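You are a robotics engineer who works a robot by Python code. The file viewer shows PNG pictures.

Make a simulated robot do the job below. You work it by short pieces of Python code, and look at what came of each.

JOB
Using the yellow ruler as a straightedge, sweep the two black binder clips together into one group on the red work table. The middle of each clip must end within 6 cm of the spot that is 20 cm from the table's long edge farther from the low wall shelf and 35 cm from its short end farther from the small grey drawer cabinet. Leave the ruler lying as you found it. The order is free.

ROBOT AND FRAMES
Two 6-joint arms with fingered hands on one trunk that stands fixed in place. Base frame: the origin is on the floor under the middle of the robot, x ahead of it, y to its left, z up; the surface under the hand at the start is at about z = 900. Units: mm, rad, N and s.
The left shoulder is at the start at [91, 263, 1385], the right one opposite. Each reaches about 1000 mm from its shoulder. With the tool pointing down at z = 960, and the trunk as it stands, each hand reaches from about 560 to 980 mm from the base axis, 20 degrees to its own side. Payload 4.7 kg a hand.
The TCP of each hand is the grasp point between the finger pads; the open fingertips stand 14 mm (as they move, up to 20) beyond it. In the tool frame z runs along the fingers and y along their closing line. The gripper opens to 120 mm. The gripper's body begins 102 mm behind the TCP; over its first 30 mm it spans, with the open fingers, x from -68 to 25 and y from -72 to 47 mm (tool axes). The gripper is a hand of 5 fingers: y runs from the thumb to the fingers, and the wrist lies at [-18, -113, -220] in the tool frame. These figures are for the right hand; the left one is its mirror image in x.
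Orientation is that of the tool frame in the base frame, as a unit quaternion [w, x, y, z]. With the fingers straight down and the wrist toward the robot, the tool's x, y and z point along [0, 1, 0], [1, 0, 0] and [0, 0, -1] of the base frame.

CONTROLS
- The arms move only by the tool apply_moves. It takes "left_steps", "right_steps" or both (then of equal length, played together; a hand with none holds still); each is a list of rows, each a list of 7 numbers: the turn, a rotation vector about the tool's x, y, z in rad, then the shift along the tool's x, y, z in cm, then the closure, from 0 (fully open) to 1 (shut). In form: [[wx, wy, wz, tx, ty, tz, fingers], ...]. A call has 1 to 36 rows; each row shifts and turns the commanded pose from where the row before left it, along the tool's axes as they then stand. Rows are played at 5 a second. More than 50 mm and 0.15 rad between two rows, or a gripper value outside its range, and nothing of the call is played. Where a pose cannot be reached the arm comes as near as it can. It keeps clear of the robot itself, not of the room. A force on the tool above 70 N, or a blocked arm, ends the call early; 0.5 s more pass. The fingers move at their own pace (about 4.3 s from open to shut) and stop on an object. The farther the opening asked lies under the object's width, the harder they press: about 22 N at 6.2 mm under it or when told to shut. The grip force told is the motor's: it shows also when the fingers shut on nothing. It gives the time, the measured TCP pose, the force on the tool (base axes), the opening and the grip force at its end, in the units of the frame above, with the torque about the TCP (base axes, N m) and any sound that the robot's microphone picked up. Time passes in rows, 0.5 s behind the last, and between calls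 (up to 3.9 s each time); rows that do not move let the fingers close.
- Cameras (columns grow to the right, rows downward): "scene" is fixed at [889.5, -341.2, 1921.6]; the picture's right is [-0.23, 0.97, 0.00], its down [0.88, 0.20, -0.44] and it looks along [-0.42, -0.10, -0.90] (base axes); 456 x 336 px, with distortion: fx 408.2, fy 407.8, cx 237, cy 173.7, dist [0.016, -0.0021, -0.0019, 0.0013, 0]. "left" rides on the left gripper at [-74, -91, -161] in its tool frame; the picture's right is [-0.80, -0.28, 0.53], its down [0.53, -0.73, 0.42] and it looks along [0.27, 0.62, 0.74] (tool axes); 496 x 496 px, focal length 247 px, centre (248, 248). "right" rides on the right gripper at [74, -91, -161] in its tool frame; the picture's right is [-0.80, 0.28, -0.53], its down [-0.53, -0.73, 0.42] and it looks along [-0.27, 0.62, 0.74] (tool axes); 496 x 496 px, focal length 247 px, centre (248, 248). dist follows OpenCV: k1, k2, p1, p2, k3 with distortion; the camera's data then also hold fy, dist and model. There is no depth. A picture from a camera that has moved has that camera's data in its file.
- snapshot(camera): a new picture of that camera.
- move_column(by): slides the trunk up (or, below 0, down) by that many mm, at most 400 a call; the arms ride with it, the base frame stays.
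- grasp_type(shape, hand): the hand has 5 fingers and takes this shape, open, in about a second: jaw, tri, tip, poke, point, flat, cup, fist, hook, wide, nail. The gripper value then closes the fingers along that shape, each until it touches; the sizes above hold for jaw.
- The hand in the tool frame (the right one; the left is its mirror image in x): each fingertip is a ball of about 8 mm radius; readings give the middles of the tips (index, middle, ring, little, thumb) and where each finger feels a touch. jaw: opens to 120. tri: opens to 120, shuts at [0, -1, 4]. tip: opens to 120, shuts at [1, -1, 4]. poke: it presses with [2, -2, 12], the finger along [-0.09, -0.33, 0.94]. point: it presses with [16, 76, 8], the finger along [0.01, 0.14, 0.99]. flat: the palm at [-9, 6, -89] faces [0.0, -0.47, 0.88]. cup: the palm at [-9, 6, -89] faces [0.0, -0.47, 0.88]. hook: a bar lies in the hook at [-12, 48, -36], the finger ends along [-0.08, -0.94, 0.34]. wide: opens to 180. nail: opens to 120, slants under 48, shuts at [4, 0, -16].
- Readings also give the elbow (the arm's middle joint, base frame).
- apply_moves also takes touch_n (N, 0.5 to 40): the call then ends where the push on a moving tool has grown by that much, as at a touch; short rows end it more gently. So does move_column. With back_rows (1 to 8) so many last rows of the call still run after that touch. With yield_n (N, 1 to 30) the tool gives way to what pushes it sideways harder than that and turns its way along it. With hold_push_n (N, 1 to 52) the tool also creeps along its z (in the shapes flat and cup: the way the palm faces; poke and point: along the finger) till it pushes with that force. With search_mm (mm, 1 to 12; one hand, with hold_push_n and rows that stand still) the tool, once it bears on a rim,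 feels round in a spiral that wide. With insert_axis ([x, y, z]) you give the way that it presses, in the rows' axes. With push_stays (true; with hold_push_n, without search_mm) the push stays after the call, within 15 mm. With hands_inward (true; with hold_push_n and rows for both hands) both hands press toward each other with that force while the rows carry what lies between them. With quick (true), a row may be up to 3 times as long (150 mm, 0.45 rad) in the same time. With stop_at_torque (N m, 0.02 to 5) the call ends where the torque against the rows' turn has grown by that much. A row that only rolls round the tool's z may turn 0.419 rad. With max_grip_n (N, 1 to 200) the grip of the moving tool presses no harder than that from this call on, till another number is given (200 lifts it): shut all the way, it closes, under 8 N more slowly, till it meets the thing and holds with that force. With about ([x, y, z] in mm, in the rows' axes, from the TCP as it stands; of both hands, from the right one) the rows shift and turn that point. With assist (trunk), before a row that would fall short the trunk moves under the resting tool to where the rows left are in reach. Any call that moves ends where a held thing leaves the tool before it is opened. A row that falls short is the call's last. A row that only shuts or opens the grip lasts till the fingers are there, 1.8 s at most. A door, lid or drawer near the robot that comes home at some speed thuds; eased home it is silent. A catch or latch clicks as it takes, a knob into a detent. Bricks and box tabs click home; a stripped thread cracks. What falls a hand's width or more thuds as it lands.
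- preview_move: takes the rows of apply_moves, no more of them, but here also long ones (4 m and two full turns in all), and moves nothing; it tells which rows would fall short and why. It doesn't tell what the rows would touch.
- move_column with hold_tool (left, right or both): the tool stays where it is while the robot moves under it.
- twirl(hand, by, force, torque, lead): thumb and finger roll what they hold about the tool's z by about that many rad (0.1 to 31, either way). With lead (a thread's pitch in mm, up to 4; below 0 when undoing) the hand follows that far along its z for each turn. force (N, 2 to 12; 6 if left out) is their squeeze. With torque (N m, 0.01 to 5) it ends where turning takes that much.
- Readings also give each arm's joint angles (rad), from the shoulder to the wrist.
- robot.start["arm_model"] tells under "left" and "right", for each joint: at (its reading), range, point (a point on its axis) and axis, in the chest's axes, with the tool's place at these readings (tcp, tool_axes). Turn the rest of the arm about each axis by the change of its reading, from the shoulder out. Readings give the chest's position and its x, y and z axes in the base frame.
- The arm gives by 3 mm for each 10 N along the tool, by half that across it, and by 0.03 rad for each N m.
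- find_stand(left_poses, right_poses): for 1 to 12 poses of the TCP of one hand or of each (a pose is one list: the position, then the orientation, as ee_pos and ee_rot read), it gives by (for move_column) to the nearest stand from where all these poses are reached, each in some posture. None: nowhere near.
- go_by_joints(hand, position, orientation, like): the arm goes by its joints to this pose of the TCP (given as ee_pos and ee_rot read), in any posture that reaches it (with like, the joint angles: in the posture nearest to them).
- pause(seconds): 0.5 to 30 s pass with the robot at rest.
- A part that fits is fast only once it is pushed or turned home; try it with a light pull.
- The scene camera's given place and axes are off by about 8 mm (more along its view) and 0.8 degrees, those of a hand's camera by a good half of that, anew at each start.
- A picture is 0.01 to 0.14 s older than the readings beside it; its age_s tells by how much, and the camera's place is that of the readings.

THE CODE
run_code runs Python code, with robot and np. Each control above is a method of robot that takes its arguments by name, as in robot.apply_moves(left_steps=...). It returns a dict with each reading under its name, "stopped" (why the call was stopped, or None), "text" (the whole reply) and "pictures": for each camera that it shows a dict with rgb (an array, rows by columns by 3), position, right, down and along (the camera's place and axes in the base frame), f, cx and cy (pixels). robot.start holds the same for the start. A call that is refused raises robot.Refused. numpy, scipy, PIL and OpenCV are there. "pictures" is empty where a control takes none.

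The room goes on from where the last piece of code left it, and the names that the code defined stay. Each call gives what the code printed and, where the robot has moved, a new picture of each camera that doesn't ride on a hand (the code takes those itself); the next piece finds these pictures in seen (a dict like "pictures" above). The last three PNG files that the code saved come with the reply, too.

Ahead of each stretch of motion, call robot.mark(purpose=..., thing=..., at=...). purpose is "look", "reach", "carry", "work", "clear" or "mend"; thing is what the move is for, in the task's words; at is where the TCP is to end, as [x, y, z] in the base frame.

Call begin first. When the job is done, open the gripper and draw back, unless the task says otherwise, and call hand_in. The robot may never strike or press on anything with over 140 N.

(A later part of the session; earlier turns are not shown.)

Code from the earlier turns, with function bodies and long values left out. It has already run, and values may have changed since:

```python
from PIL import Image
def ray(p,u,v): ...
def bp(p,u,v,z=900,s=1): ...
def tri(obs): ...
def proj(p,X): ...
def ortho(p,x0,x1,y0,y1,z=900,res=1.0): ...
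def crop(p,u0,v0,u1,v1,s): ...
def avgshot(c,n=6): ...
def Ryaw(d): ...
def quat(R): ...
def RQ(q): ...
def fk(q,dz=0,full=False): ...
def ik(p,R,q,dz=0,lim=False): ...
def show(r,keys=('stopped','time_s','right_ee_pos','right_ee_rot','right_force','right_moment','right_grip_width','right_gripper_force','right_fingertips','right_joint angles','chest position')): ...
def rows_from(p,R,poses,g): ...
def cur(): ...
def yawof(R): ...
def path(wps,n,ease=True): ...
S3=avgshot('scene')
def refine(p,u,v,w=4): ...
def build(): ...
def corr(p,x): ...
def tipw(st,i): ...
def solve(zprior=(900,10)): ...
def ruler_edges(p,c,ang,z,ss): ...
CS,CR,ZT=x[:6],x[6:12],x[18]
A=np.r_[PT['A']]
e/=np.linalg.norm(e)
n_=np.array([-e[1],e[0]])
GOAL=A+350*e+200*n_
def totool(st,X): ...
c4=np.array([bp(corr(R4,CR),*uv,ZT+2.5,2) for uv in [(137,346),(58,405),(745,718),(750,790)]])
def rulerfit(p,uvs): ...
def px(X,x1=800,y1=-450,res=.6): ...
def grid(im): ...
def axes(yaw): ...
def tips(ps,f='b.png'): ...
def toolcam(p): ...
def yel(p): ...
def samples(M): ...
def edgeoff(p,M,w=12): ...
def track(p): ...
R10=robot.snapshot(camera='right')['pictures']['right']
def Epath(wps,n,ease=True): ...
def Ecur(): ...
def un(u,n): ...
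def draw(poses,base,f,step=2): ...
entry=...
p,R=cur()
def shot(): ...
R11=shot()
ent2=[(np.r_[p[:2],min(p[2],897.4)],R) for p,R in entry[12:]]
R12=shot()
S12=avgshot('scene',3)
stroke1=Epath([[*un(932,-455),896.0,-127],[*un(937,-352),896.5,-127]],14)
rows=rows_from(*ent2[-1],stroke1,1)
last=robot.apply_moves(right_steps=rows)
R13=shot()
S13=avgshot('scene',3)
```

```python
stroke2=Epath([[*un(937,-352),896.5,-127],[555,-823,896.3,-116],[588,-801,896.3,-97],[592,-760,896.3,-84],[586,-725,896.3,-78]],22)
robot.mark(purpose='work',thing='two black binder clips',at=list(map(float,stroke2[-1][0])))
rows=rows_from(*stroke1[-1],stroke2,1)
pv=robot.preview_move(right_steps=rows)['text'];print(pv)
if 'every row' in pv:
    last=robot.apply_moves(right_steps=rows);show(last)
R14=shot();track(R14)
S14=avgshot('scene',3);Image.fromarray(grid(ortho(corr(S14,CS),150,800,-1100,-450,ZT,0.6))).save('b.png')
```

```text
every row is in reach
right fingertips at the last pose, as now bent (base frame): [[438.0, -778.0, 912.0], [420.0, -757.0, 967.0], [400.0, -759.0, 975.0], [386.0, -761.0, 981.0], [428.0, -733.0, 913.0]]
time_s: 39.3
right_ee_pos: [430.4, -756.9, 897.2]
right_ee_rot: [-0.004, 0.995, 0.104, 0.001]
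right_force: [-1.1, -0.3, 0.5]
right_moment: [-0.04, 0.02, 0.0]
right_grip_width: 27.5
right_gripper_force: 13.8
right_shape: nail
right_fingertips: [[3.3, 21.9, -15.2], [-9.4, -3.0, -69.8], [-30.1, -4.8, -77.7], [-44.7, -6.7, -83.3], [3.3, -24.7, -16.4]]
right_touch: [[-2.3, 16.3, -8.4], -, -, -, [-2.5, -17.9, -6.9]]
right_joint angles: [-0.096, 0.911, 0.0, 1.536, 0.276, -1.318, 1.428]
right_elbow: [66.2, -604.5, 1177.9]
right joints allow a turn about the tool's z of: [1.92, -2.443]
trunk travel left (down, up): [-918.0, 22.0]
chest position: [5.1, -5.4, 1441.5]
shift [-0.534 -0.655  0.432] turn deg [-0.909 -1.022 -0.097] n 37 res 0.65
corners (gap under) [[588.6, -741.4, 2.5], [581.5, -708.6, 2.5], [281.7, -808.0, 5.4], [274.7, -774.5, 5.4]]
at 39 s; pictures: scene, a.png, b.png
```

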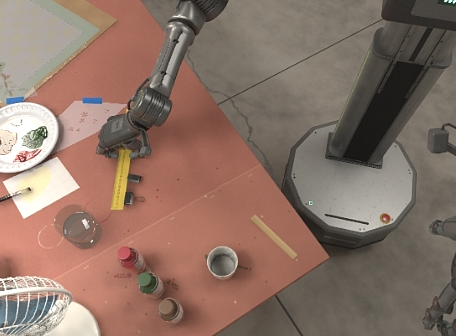

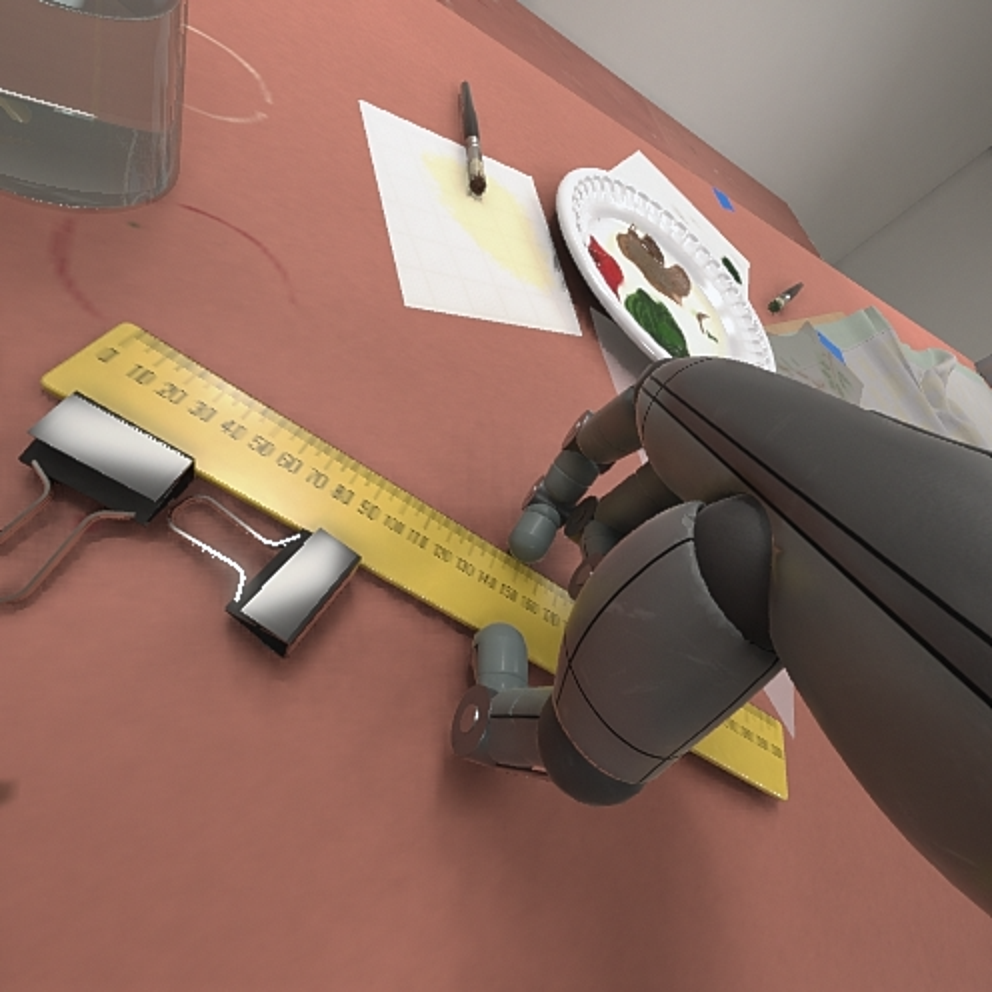

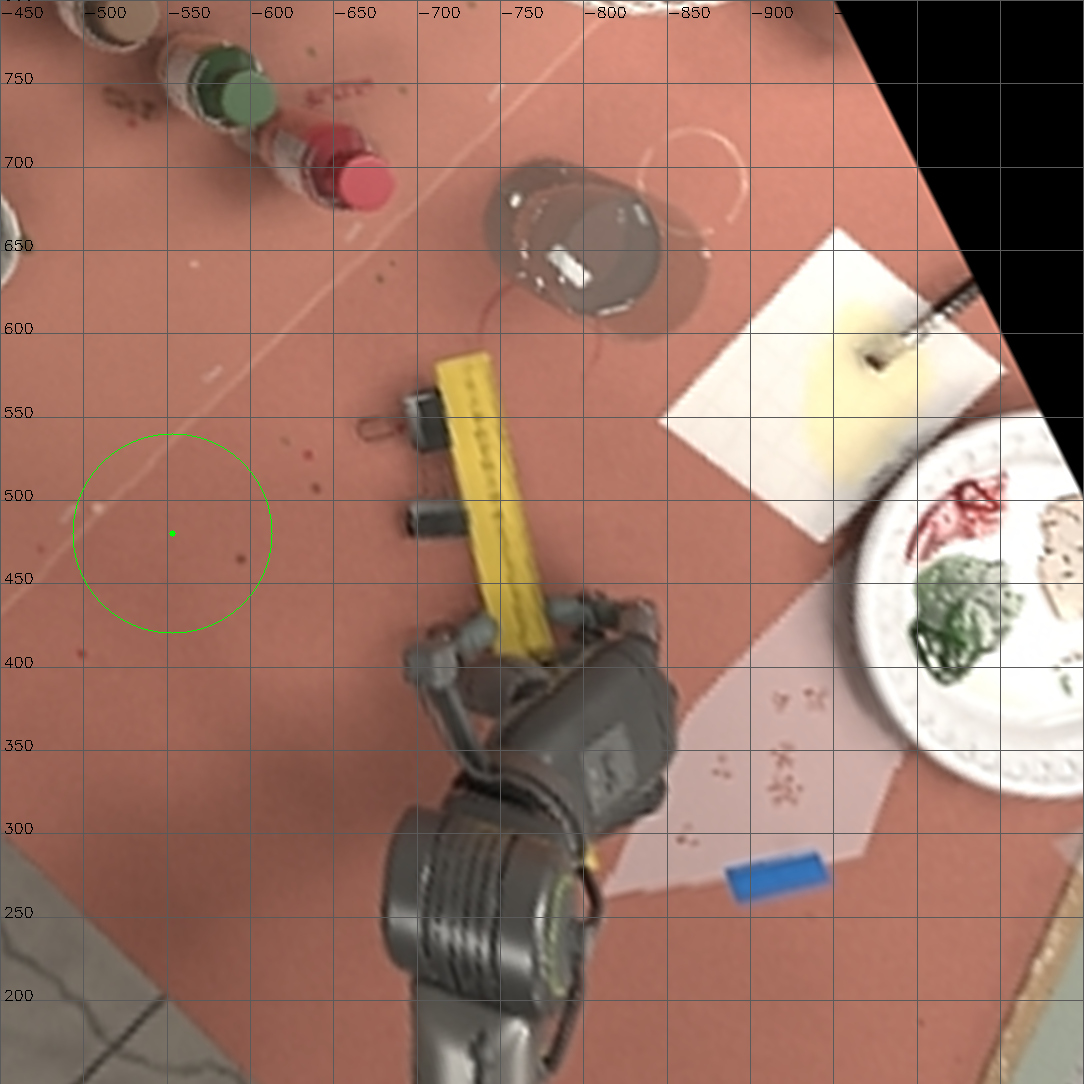

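```python
p,R=cur();G=np.array([523,-702,p[2]]);gt=Ryaw(yawof(R)).inv().apply(G-p)
stroke3=[(q-Rq.apply(gt),Rq) for q,Rq in path([[*G[:2],896.3,-78],[*(G[:2]*.8+GOAL*.2),895.6,-75],[*GOAL,895.6,-74]],16)]
robot.mark(purpose='work',thing='two black binder clips',at=list(map(float,stroke3[-1][0])))
rows=rows_from(*stroke2[-1],stroke3,1)
pv=robot.preview_move(right_steps=rows)['text'];print(pv,stroke3[-1][0])
if 'every row' in pv:
    last=robot.apply_moves(right_steps=rows);show(last)
R15=shot();W15,x15=track(R15)
S15=avgshot('scene',3);Image.fromarray(grid(ortho(corr(S15,CS),150,800,-1100,-450,ZT,0.6))).save('b.png')
```

```text
every row is in reach
right fingertips at the last pose, as now bent (base frame): [[401.0, -636.0, 911.0], [381.0, -615.0, 966.0], [362.0, -619.0, 974.0], [348.0, -622.0, 980.0], [388.0, -591.0, 913.0]] [ 391.477 -614.711  895.6  ]
time_s: 43.4
right_ee_pos: [392.3, -614.1, 897.2]
right_ee_rot: [-0.001, 0.991, 0.135, 0.001]
right_force: [1.0, -0.3, 0.2]
right_moment: [-0.01, -0.01, 0.0]
right_grip_width: 27.5
right_gripper_force: 14.1
right_shape: nail
right_fingertips: [[3.3, 21.9, -15.2], [-9.4, -3.0, -69.8], [-30.1, -4.8, -77.7], [-44.7, -6.7, -83.3], [3.3, -24.7, -16.4]]
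right_touch: [[-1.9, 15.5, -7.9], -, -, -, [-2.3, -16.7, -6.7]]
right_joint angles: [-0.209, 0.709, 0.0, 1.936, 0.058, -1.571, 1.447]
right_elbow: [16.6, -545.4, 1119.8]
right joints allow a turn about the tool's z of: [0.698, -3.491]
trunk travel left (down, up): [-918.0, 22.0]
chest position: [3.8, -3.8, 1440.3]
shift [-0.69  -0.693  0.396] turn deg [-1.003 -0.896 -0.148] n 36 res 0.64
corners (gap under) [[549.0, -588.5, 3.0], [539.9, -556.3, 2.6], [247.0, -674.5, 5.4], [237.8, -641.5, 5.0]]
at 43 s; pictures: scene, a.png, b.png
```

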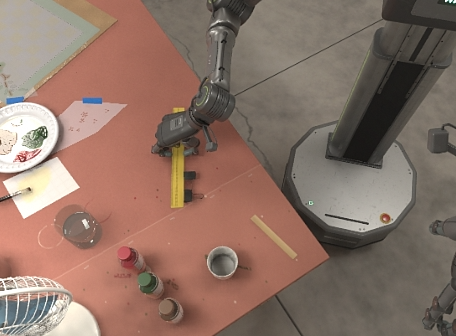

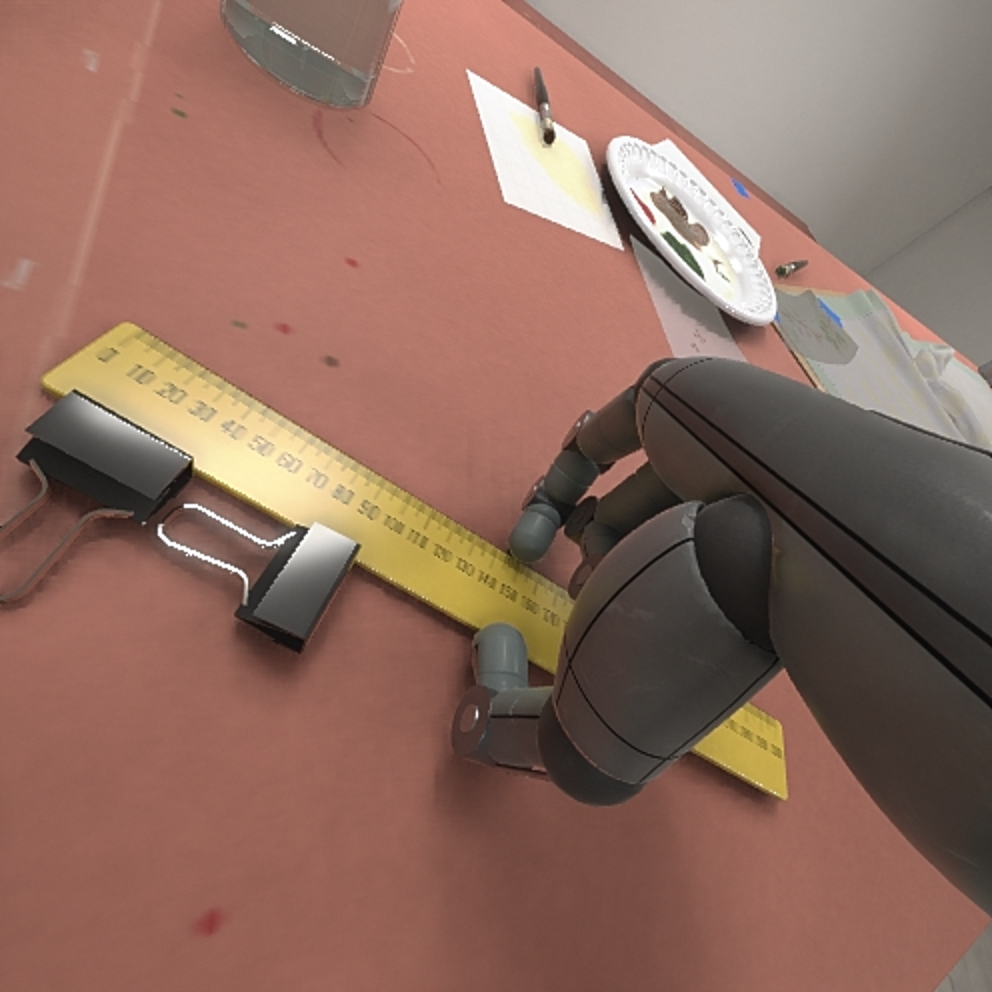

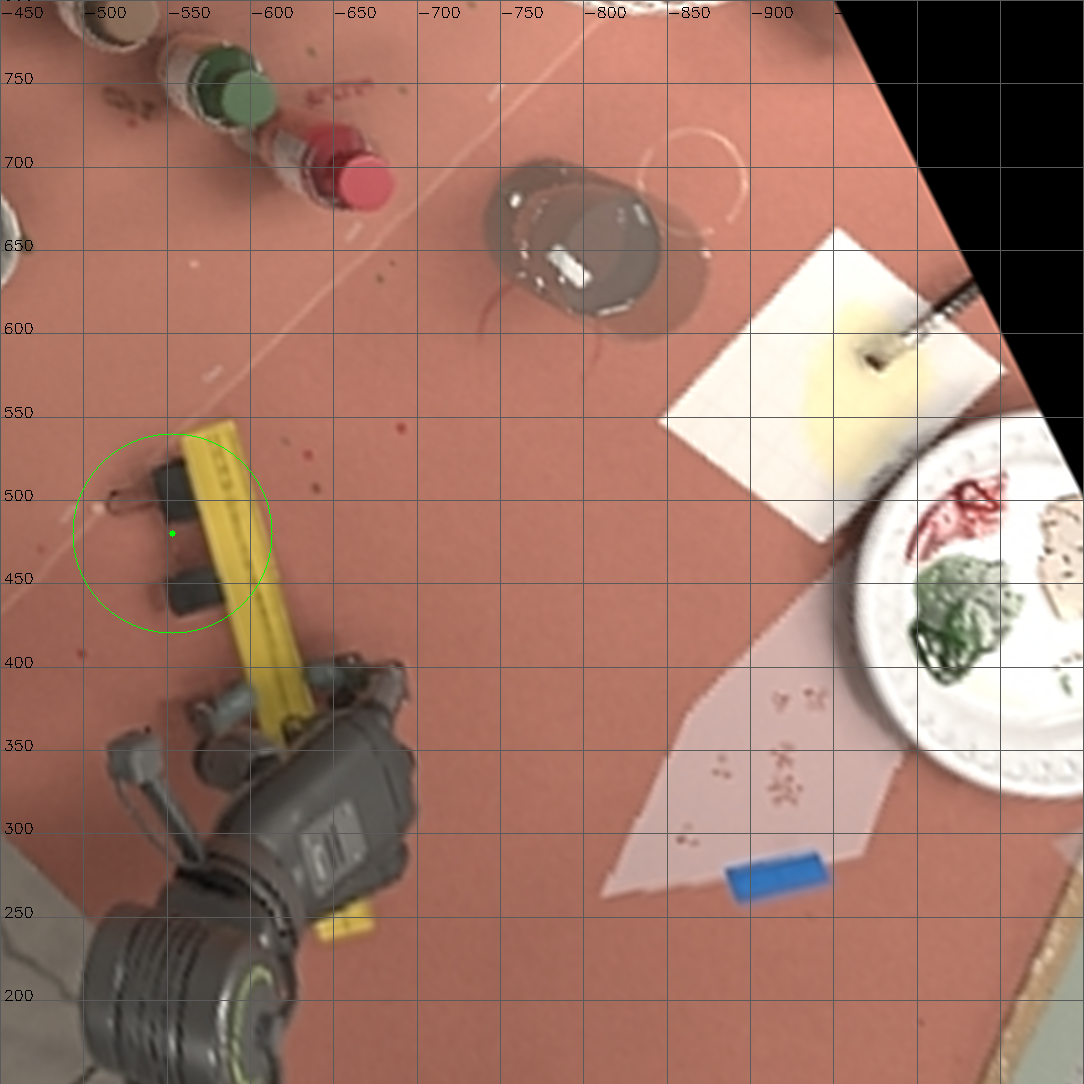

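```python
p,R=cur();ct=R.inv().apply(W15.mean(0)-p)
d=W15[0]+W15[1]-W15[2]-W15[3];d0=c4[0]+c4[1]-c4[2]-c4[3]
yT=yawof(R)+np.degrees(np.arctan2(d0[1],d0[0])-np.arctan2(d[1],d[0]));pT=c4.mean(0)-Ryaw(yT).apply(ct);print(pT,yT)
robot.mark(purpose='carry',thing='yellow ruler',at=[float(pT[0]),float(pT[1]),893.7])
back=path([[*stroke3[-1][0],-74],[376,-636,896.2,-74],[285,-668,896.5,-70],[pT[0],pT[1],896,yT]],20)
rows=rows_from(*stroke3[-1],back,1)
pv=robot.preview_move(right_steps=rows)['text'];print(pv)
if 'every row' in pv:
    last=robot.apply_moves(right_steps=rows);show(last)
R16=shot();W16,_=track(R16);print((W16-c4).round(1))
S16=avgshot('scene',3);crop(S16,0,0,456,336,3).save('b.png')
```

```text
[ 174.013 -658.949  893.7  ] -61.115844815650235
every row is in reach
right fingertips at the last pose, as now bent (base frame): [[188.0, -677.0, 911.0], [164.0, -661.0, 966.0], [146.0, -669.0, 974.0], [133.0, -675.0, 979.0], [166.0, -637.0, 912.0]]
time_s: 47.7
right_ee_pos: [175.4, -658.2, 896.2]
right_ee_rot: [-0.004, 0.969, 0.247, 0.001]
right_force: [-0.1, -0.4, -0.1]
right_moment: [0.0, -0.07, 0.03]
right_grip_width: 27.5
right_gripper_force: 14.2
right_shape: nail
right_fingertips: [[3.3, 21.9, -15.2], [-9.4, -3.0, -69.8], [-30.1, -4.8, -77.7], [-44.7, -6.7, -83.3], [3.3, -24.7, -16.4]]
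right_touch: [[-1.9, 16.0, -8.5], -, -, -, [-2.5, -17.7, -6.6]]
right_joint angles: [-0.845, 0.988, 0.0, 2.068, 0.054, -0.991, 1.667]
right_elbow: [-172.2, -595.1, 1293.7]
right joints allow a turn about the tool's z of: [1.745, -0.873]
trunk travel left (down, up): [-918.0, 22.0]
chest position: [3.0, -4.9, 1441.0]
shift [ 0.276 -0.395  0.988] turn deg [-0.808 -1.121  0.21 ] n 43 res 0.68
corners (gap under) [[323.6, -598.6, 0.9], [307.6, -569.1, 0.8], [48.0, -749.0, 4.0], [31.8, -718.8, 3.9]]
[[ 4.  -0.7  0.4]
 [ 3.9  0.2  0.3]
 [ 0.2  0.9  3.5]
 [ 1.5  3.2  3.4]]
at 48 s; pictures: scene, a.png, b.png
```

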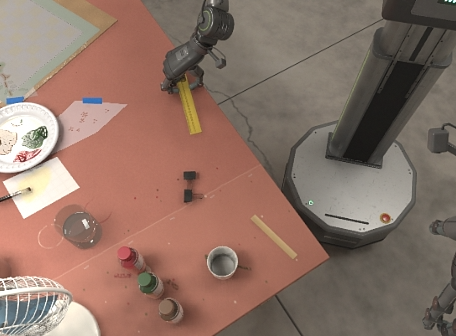

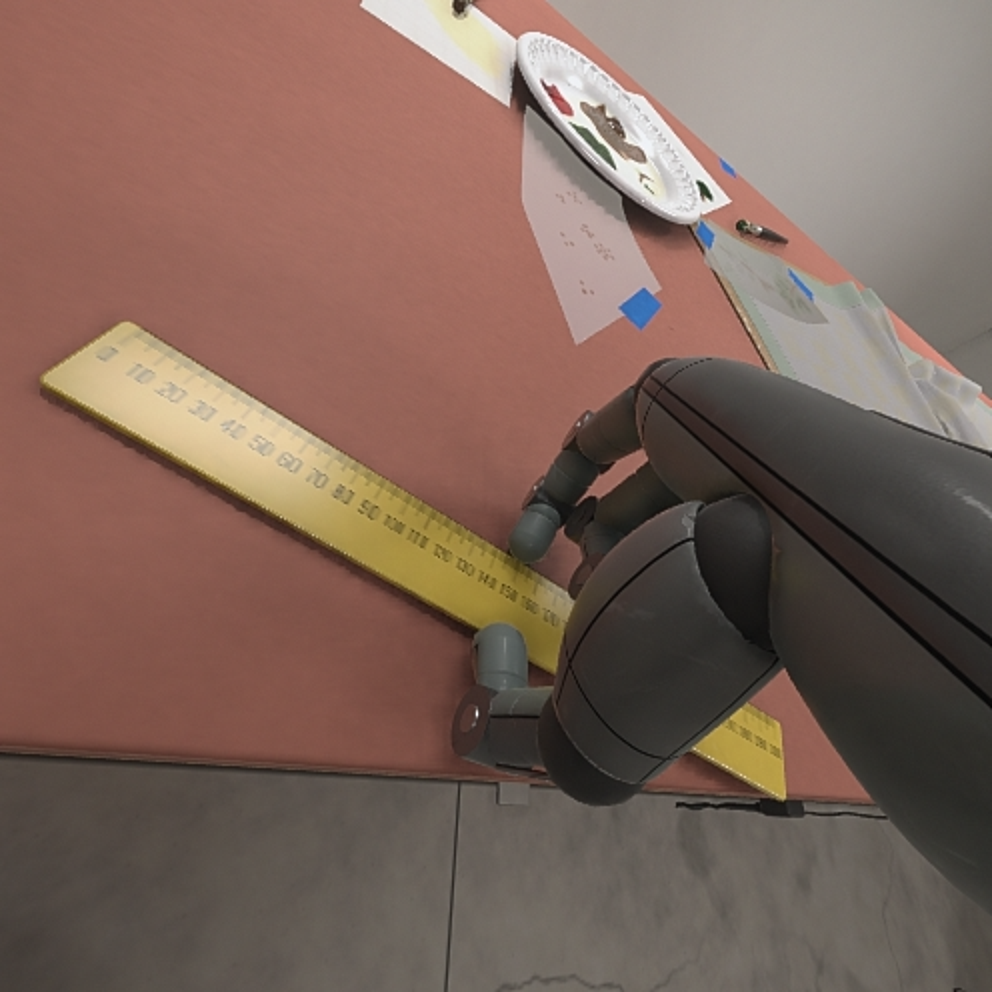

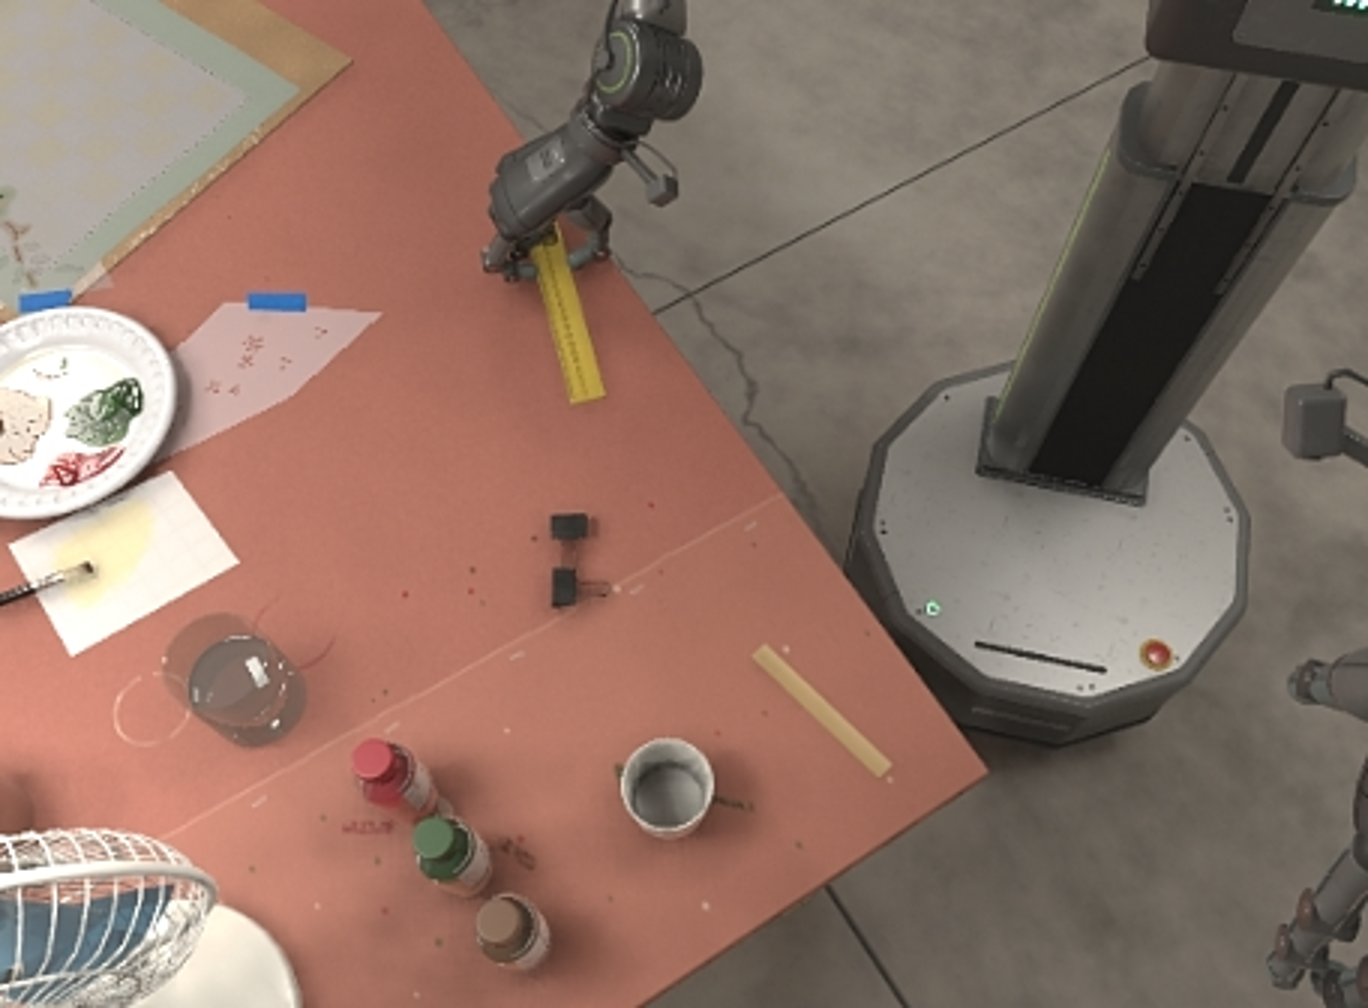

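```python
last=robot.apply_moves(right_steps=[[0,0,0,-.08,.03,.1,1]]*2);show(last)
robot.mark(purpose='clear',thing='yellow ruler',at=[275,-605,1020])
last=robot.apply_moves(right_steps=[[0,0,0,0,0,0,.635]]);show(last)
p,R=cur()
up=path([[*p,yawof(R)],[p[0]+3,p[1],p[2]+40,yawof(R)],[275,-605,1020,-42]],15)
g=[.635 if q[2]<925 else 0 for q,_ in up]
rows=rows_from(p,R,up,g)
pv=robot.preview_move(right_steps=rows)['text'];print(pv)
if 'every row' in pv and last['right_grip_width']>38:
    last=robot.apply_moves(right_steps=rows);show(last)
R17=shot();S17=avgshot('scene',6);crop(S17,0,0,456,336,3).save('b.png')
a=S17['rgb'].astype(float);b=S3['rgb'].astype(float)
Image.fromarray(np.clip(abs(a-b*np.median(a/(b+1e-3)))*4,0,255).astype(np.uint8)).resize((1368,1008)).save('c.png')
for uv in [(569,525),(564,586)]:
    X=bp(corr(S17,CS),*uv,ZT+10,3)[:2];print('clip',X,'from end/edge',(X-A)@e,(X-A)@n_,'to spot',np.linalg.norm(X-GOAL))
```

```text
time_s: 48.6
right_ee_pos: [173.8, -660.5, 894.0]
right_ee_rot: [-0.004, 0.969, 0.247, 0.001]
right_force: [0.7, 0.0, -1.2]
right_moment: [0.01, -0.01, 0.0]
right_grip_width: 27.5
right_gripper_force: 14.3
right_shape: nail
right_fingertips: [[3.3, 21.9, -15.2], [-9.4, -3.0, -69.8], [-30.1, -4.8, -77.7], [-44.7, -6.7, -83.3], [3.3, -24.7, -16.4]]
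right_touch: [[-2.7, 15.4, -7.7], -, -, -, [-1.9, -18.4, -6.8]]
right_joint angles: [-0.845, 0.986, 0.0, 2.061, 0.054, -0.984, 1.665]
right_elbow: [-172.2, -595.1, 1293.7]
right joints allow a turn about the tool's z of: [1.745, -0.698]
trunk travel left (down, up): [-918.0, 22.0]
chest position: [3.3, -4.9, 1441.0]
time_s: 50.3
right_ee_pos: [173.7, -660.7, 894.2]
right_ee_rot: [-0.004, 0.969, 0.247, 0.001]
right_force: [-0.5, 0.1, 0.9]
right_mean force: [0.12, -0.18, -0.01]
right_moment: [0.01, 0.0, 0.01]
right_grip_width: 44.2
right_gripper_force: 0.0
right_shape: nail
right_fingertips: [[1.7, 31.1, -14.8], [-10.0, -5.1, -56.2], [-29.9, -9.4, -66.1], [-44.1, -9.5, -74.1], [2.5, -31.7, -15.9]]
right_touch: [[5.5, 27.8, -6.5], -, -, -, -]
right_joint angles: [-0.846, 0.986, 0.0, 2.061, 0.054, -0.983, 1.667]
right_elbow: [-172.2, -595.1, 1293.7]
right joints allow a turn about the tool's z of: [1.745, -0.698]
trunk travel left (down, up): [-918.0, 22.0]
chest position: [3.2, -4.8, 1441.0]
every row is in reach
right fingertips at the last pose, as now bent (base frame): [[298.0, -623.0, 1035.0], [263.0, -608.0, 1076.0], [247.0, -620.0, 1086.0], [238.0, -630.0, 1094.0], [251.0, -581.0, 1035.0]]
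time_s: 53.8
right_ee_pos: [274.3, -603.4, 1021.0]
right_ee_rot: [0.002, 0.913, 0.408, 0.002]
right_force: [-0.4, 0.2, 0.0]
right_moment: [-0.02, 0.01, -0.03]
right_grip_width: 113.0
right_gripper_force: 0.1
right_shape: nail
right_fingertips: [[-0.7, 66.6, 3.7], [-10.0, -5.1, -56.2], [-29.9, -9.4, -66.1], [-43.6, -9.8, -73.9], [-0.1, -69.3, 2.2]]
right_joint angles: [-0.841, 1.424, 0.0, 2.351, 0.183, -1.037, 1.761]
right_elbow: [-63.9, -675.6, 1420.5]
right joints allow a turn about the tool's z of: [0.873, -0.698]
trunk travel left (down, up): [-918.0, 22.0]
chest position: [4.2, -5.0, 1441.3]
clip [ 449.139 -564.55 ] from end/edge 379.646116088777 186.02911410635951 to spot 32.773126976264614
clip [ 507.585 -552.715] from end/edge 330.0366491114582 219.11753807975853 to spot 27.640832855217287
at 58 s; pictures: scene, a.png, b.png, c.png
```

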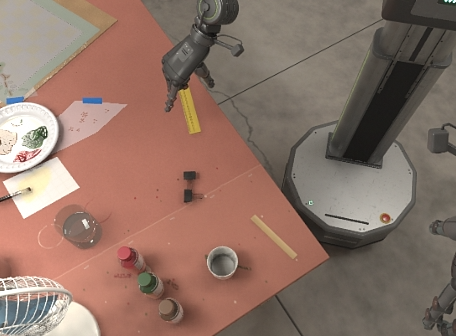

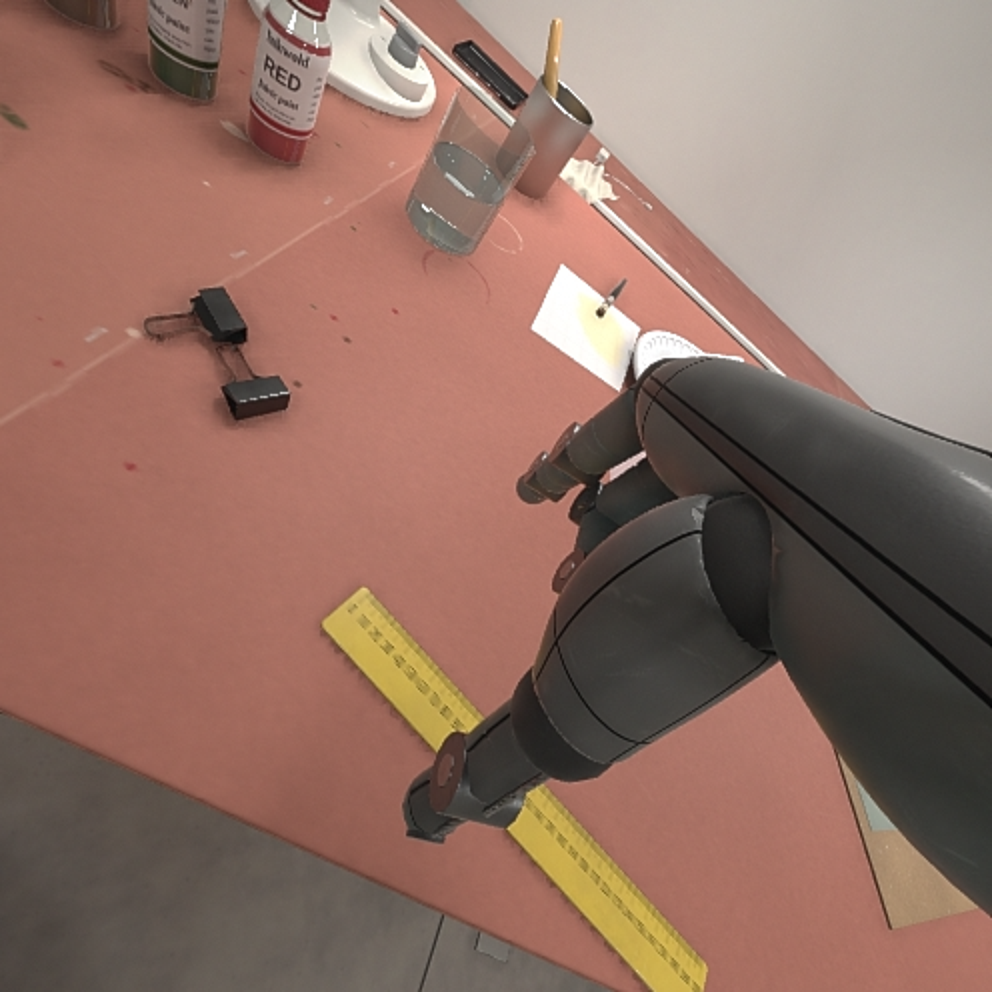

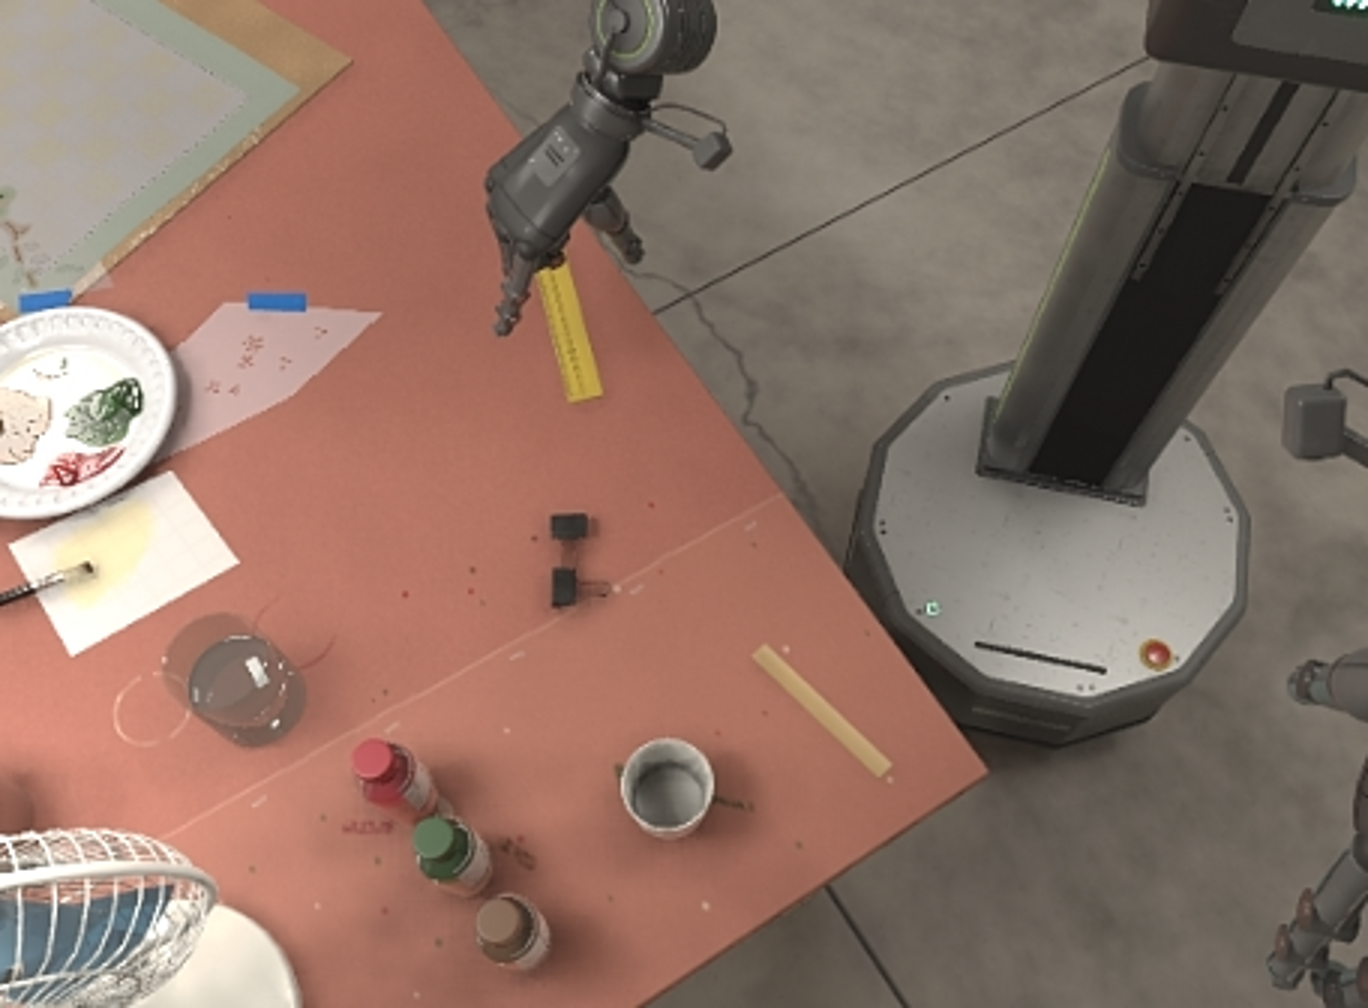

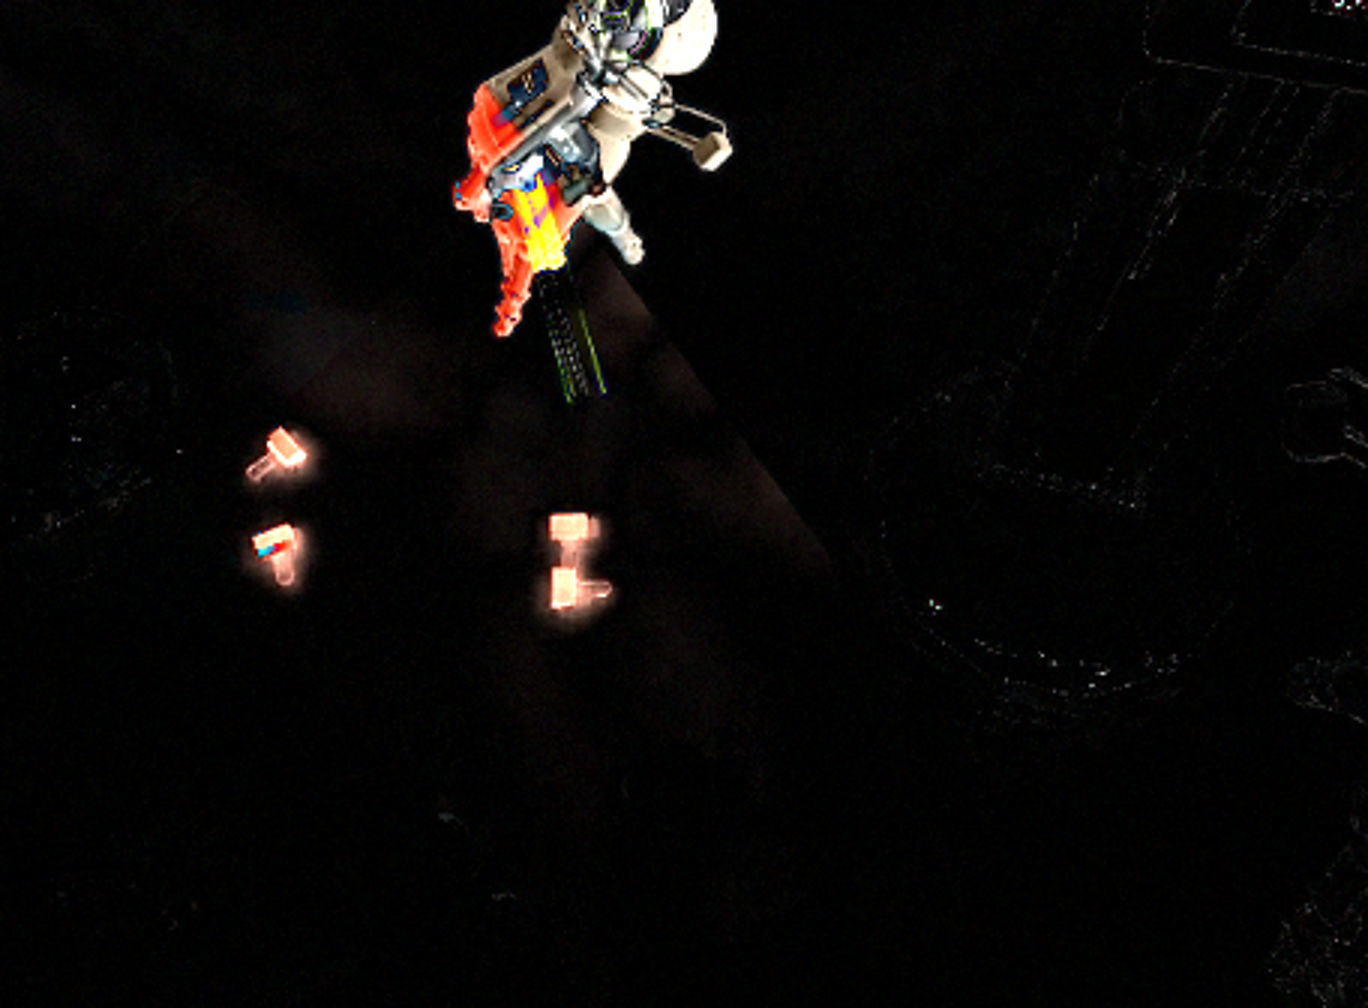

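Request:
hand_in()

```text
Handed in.
```

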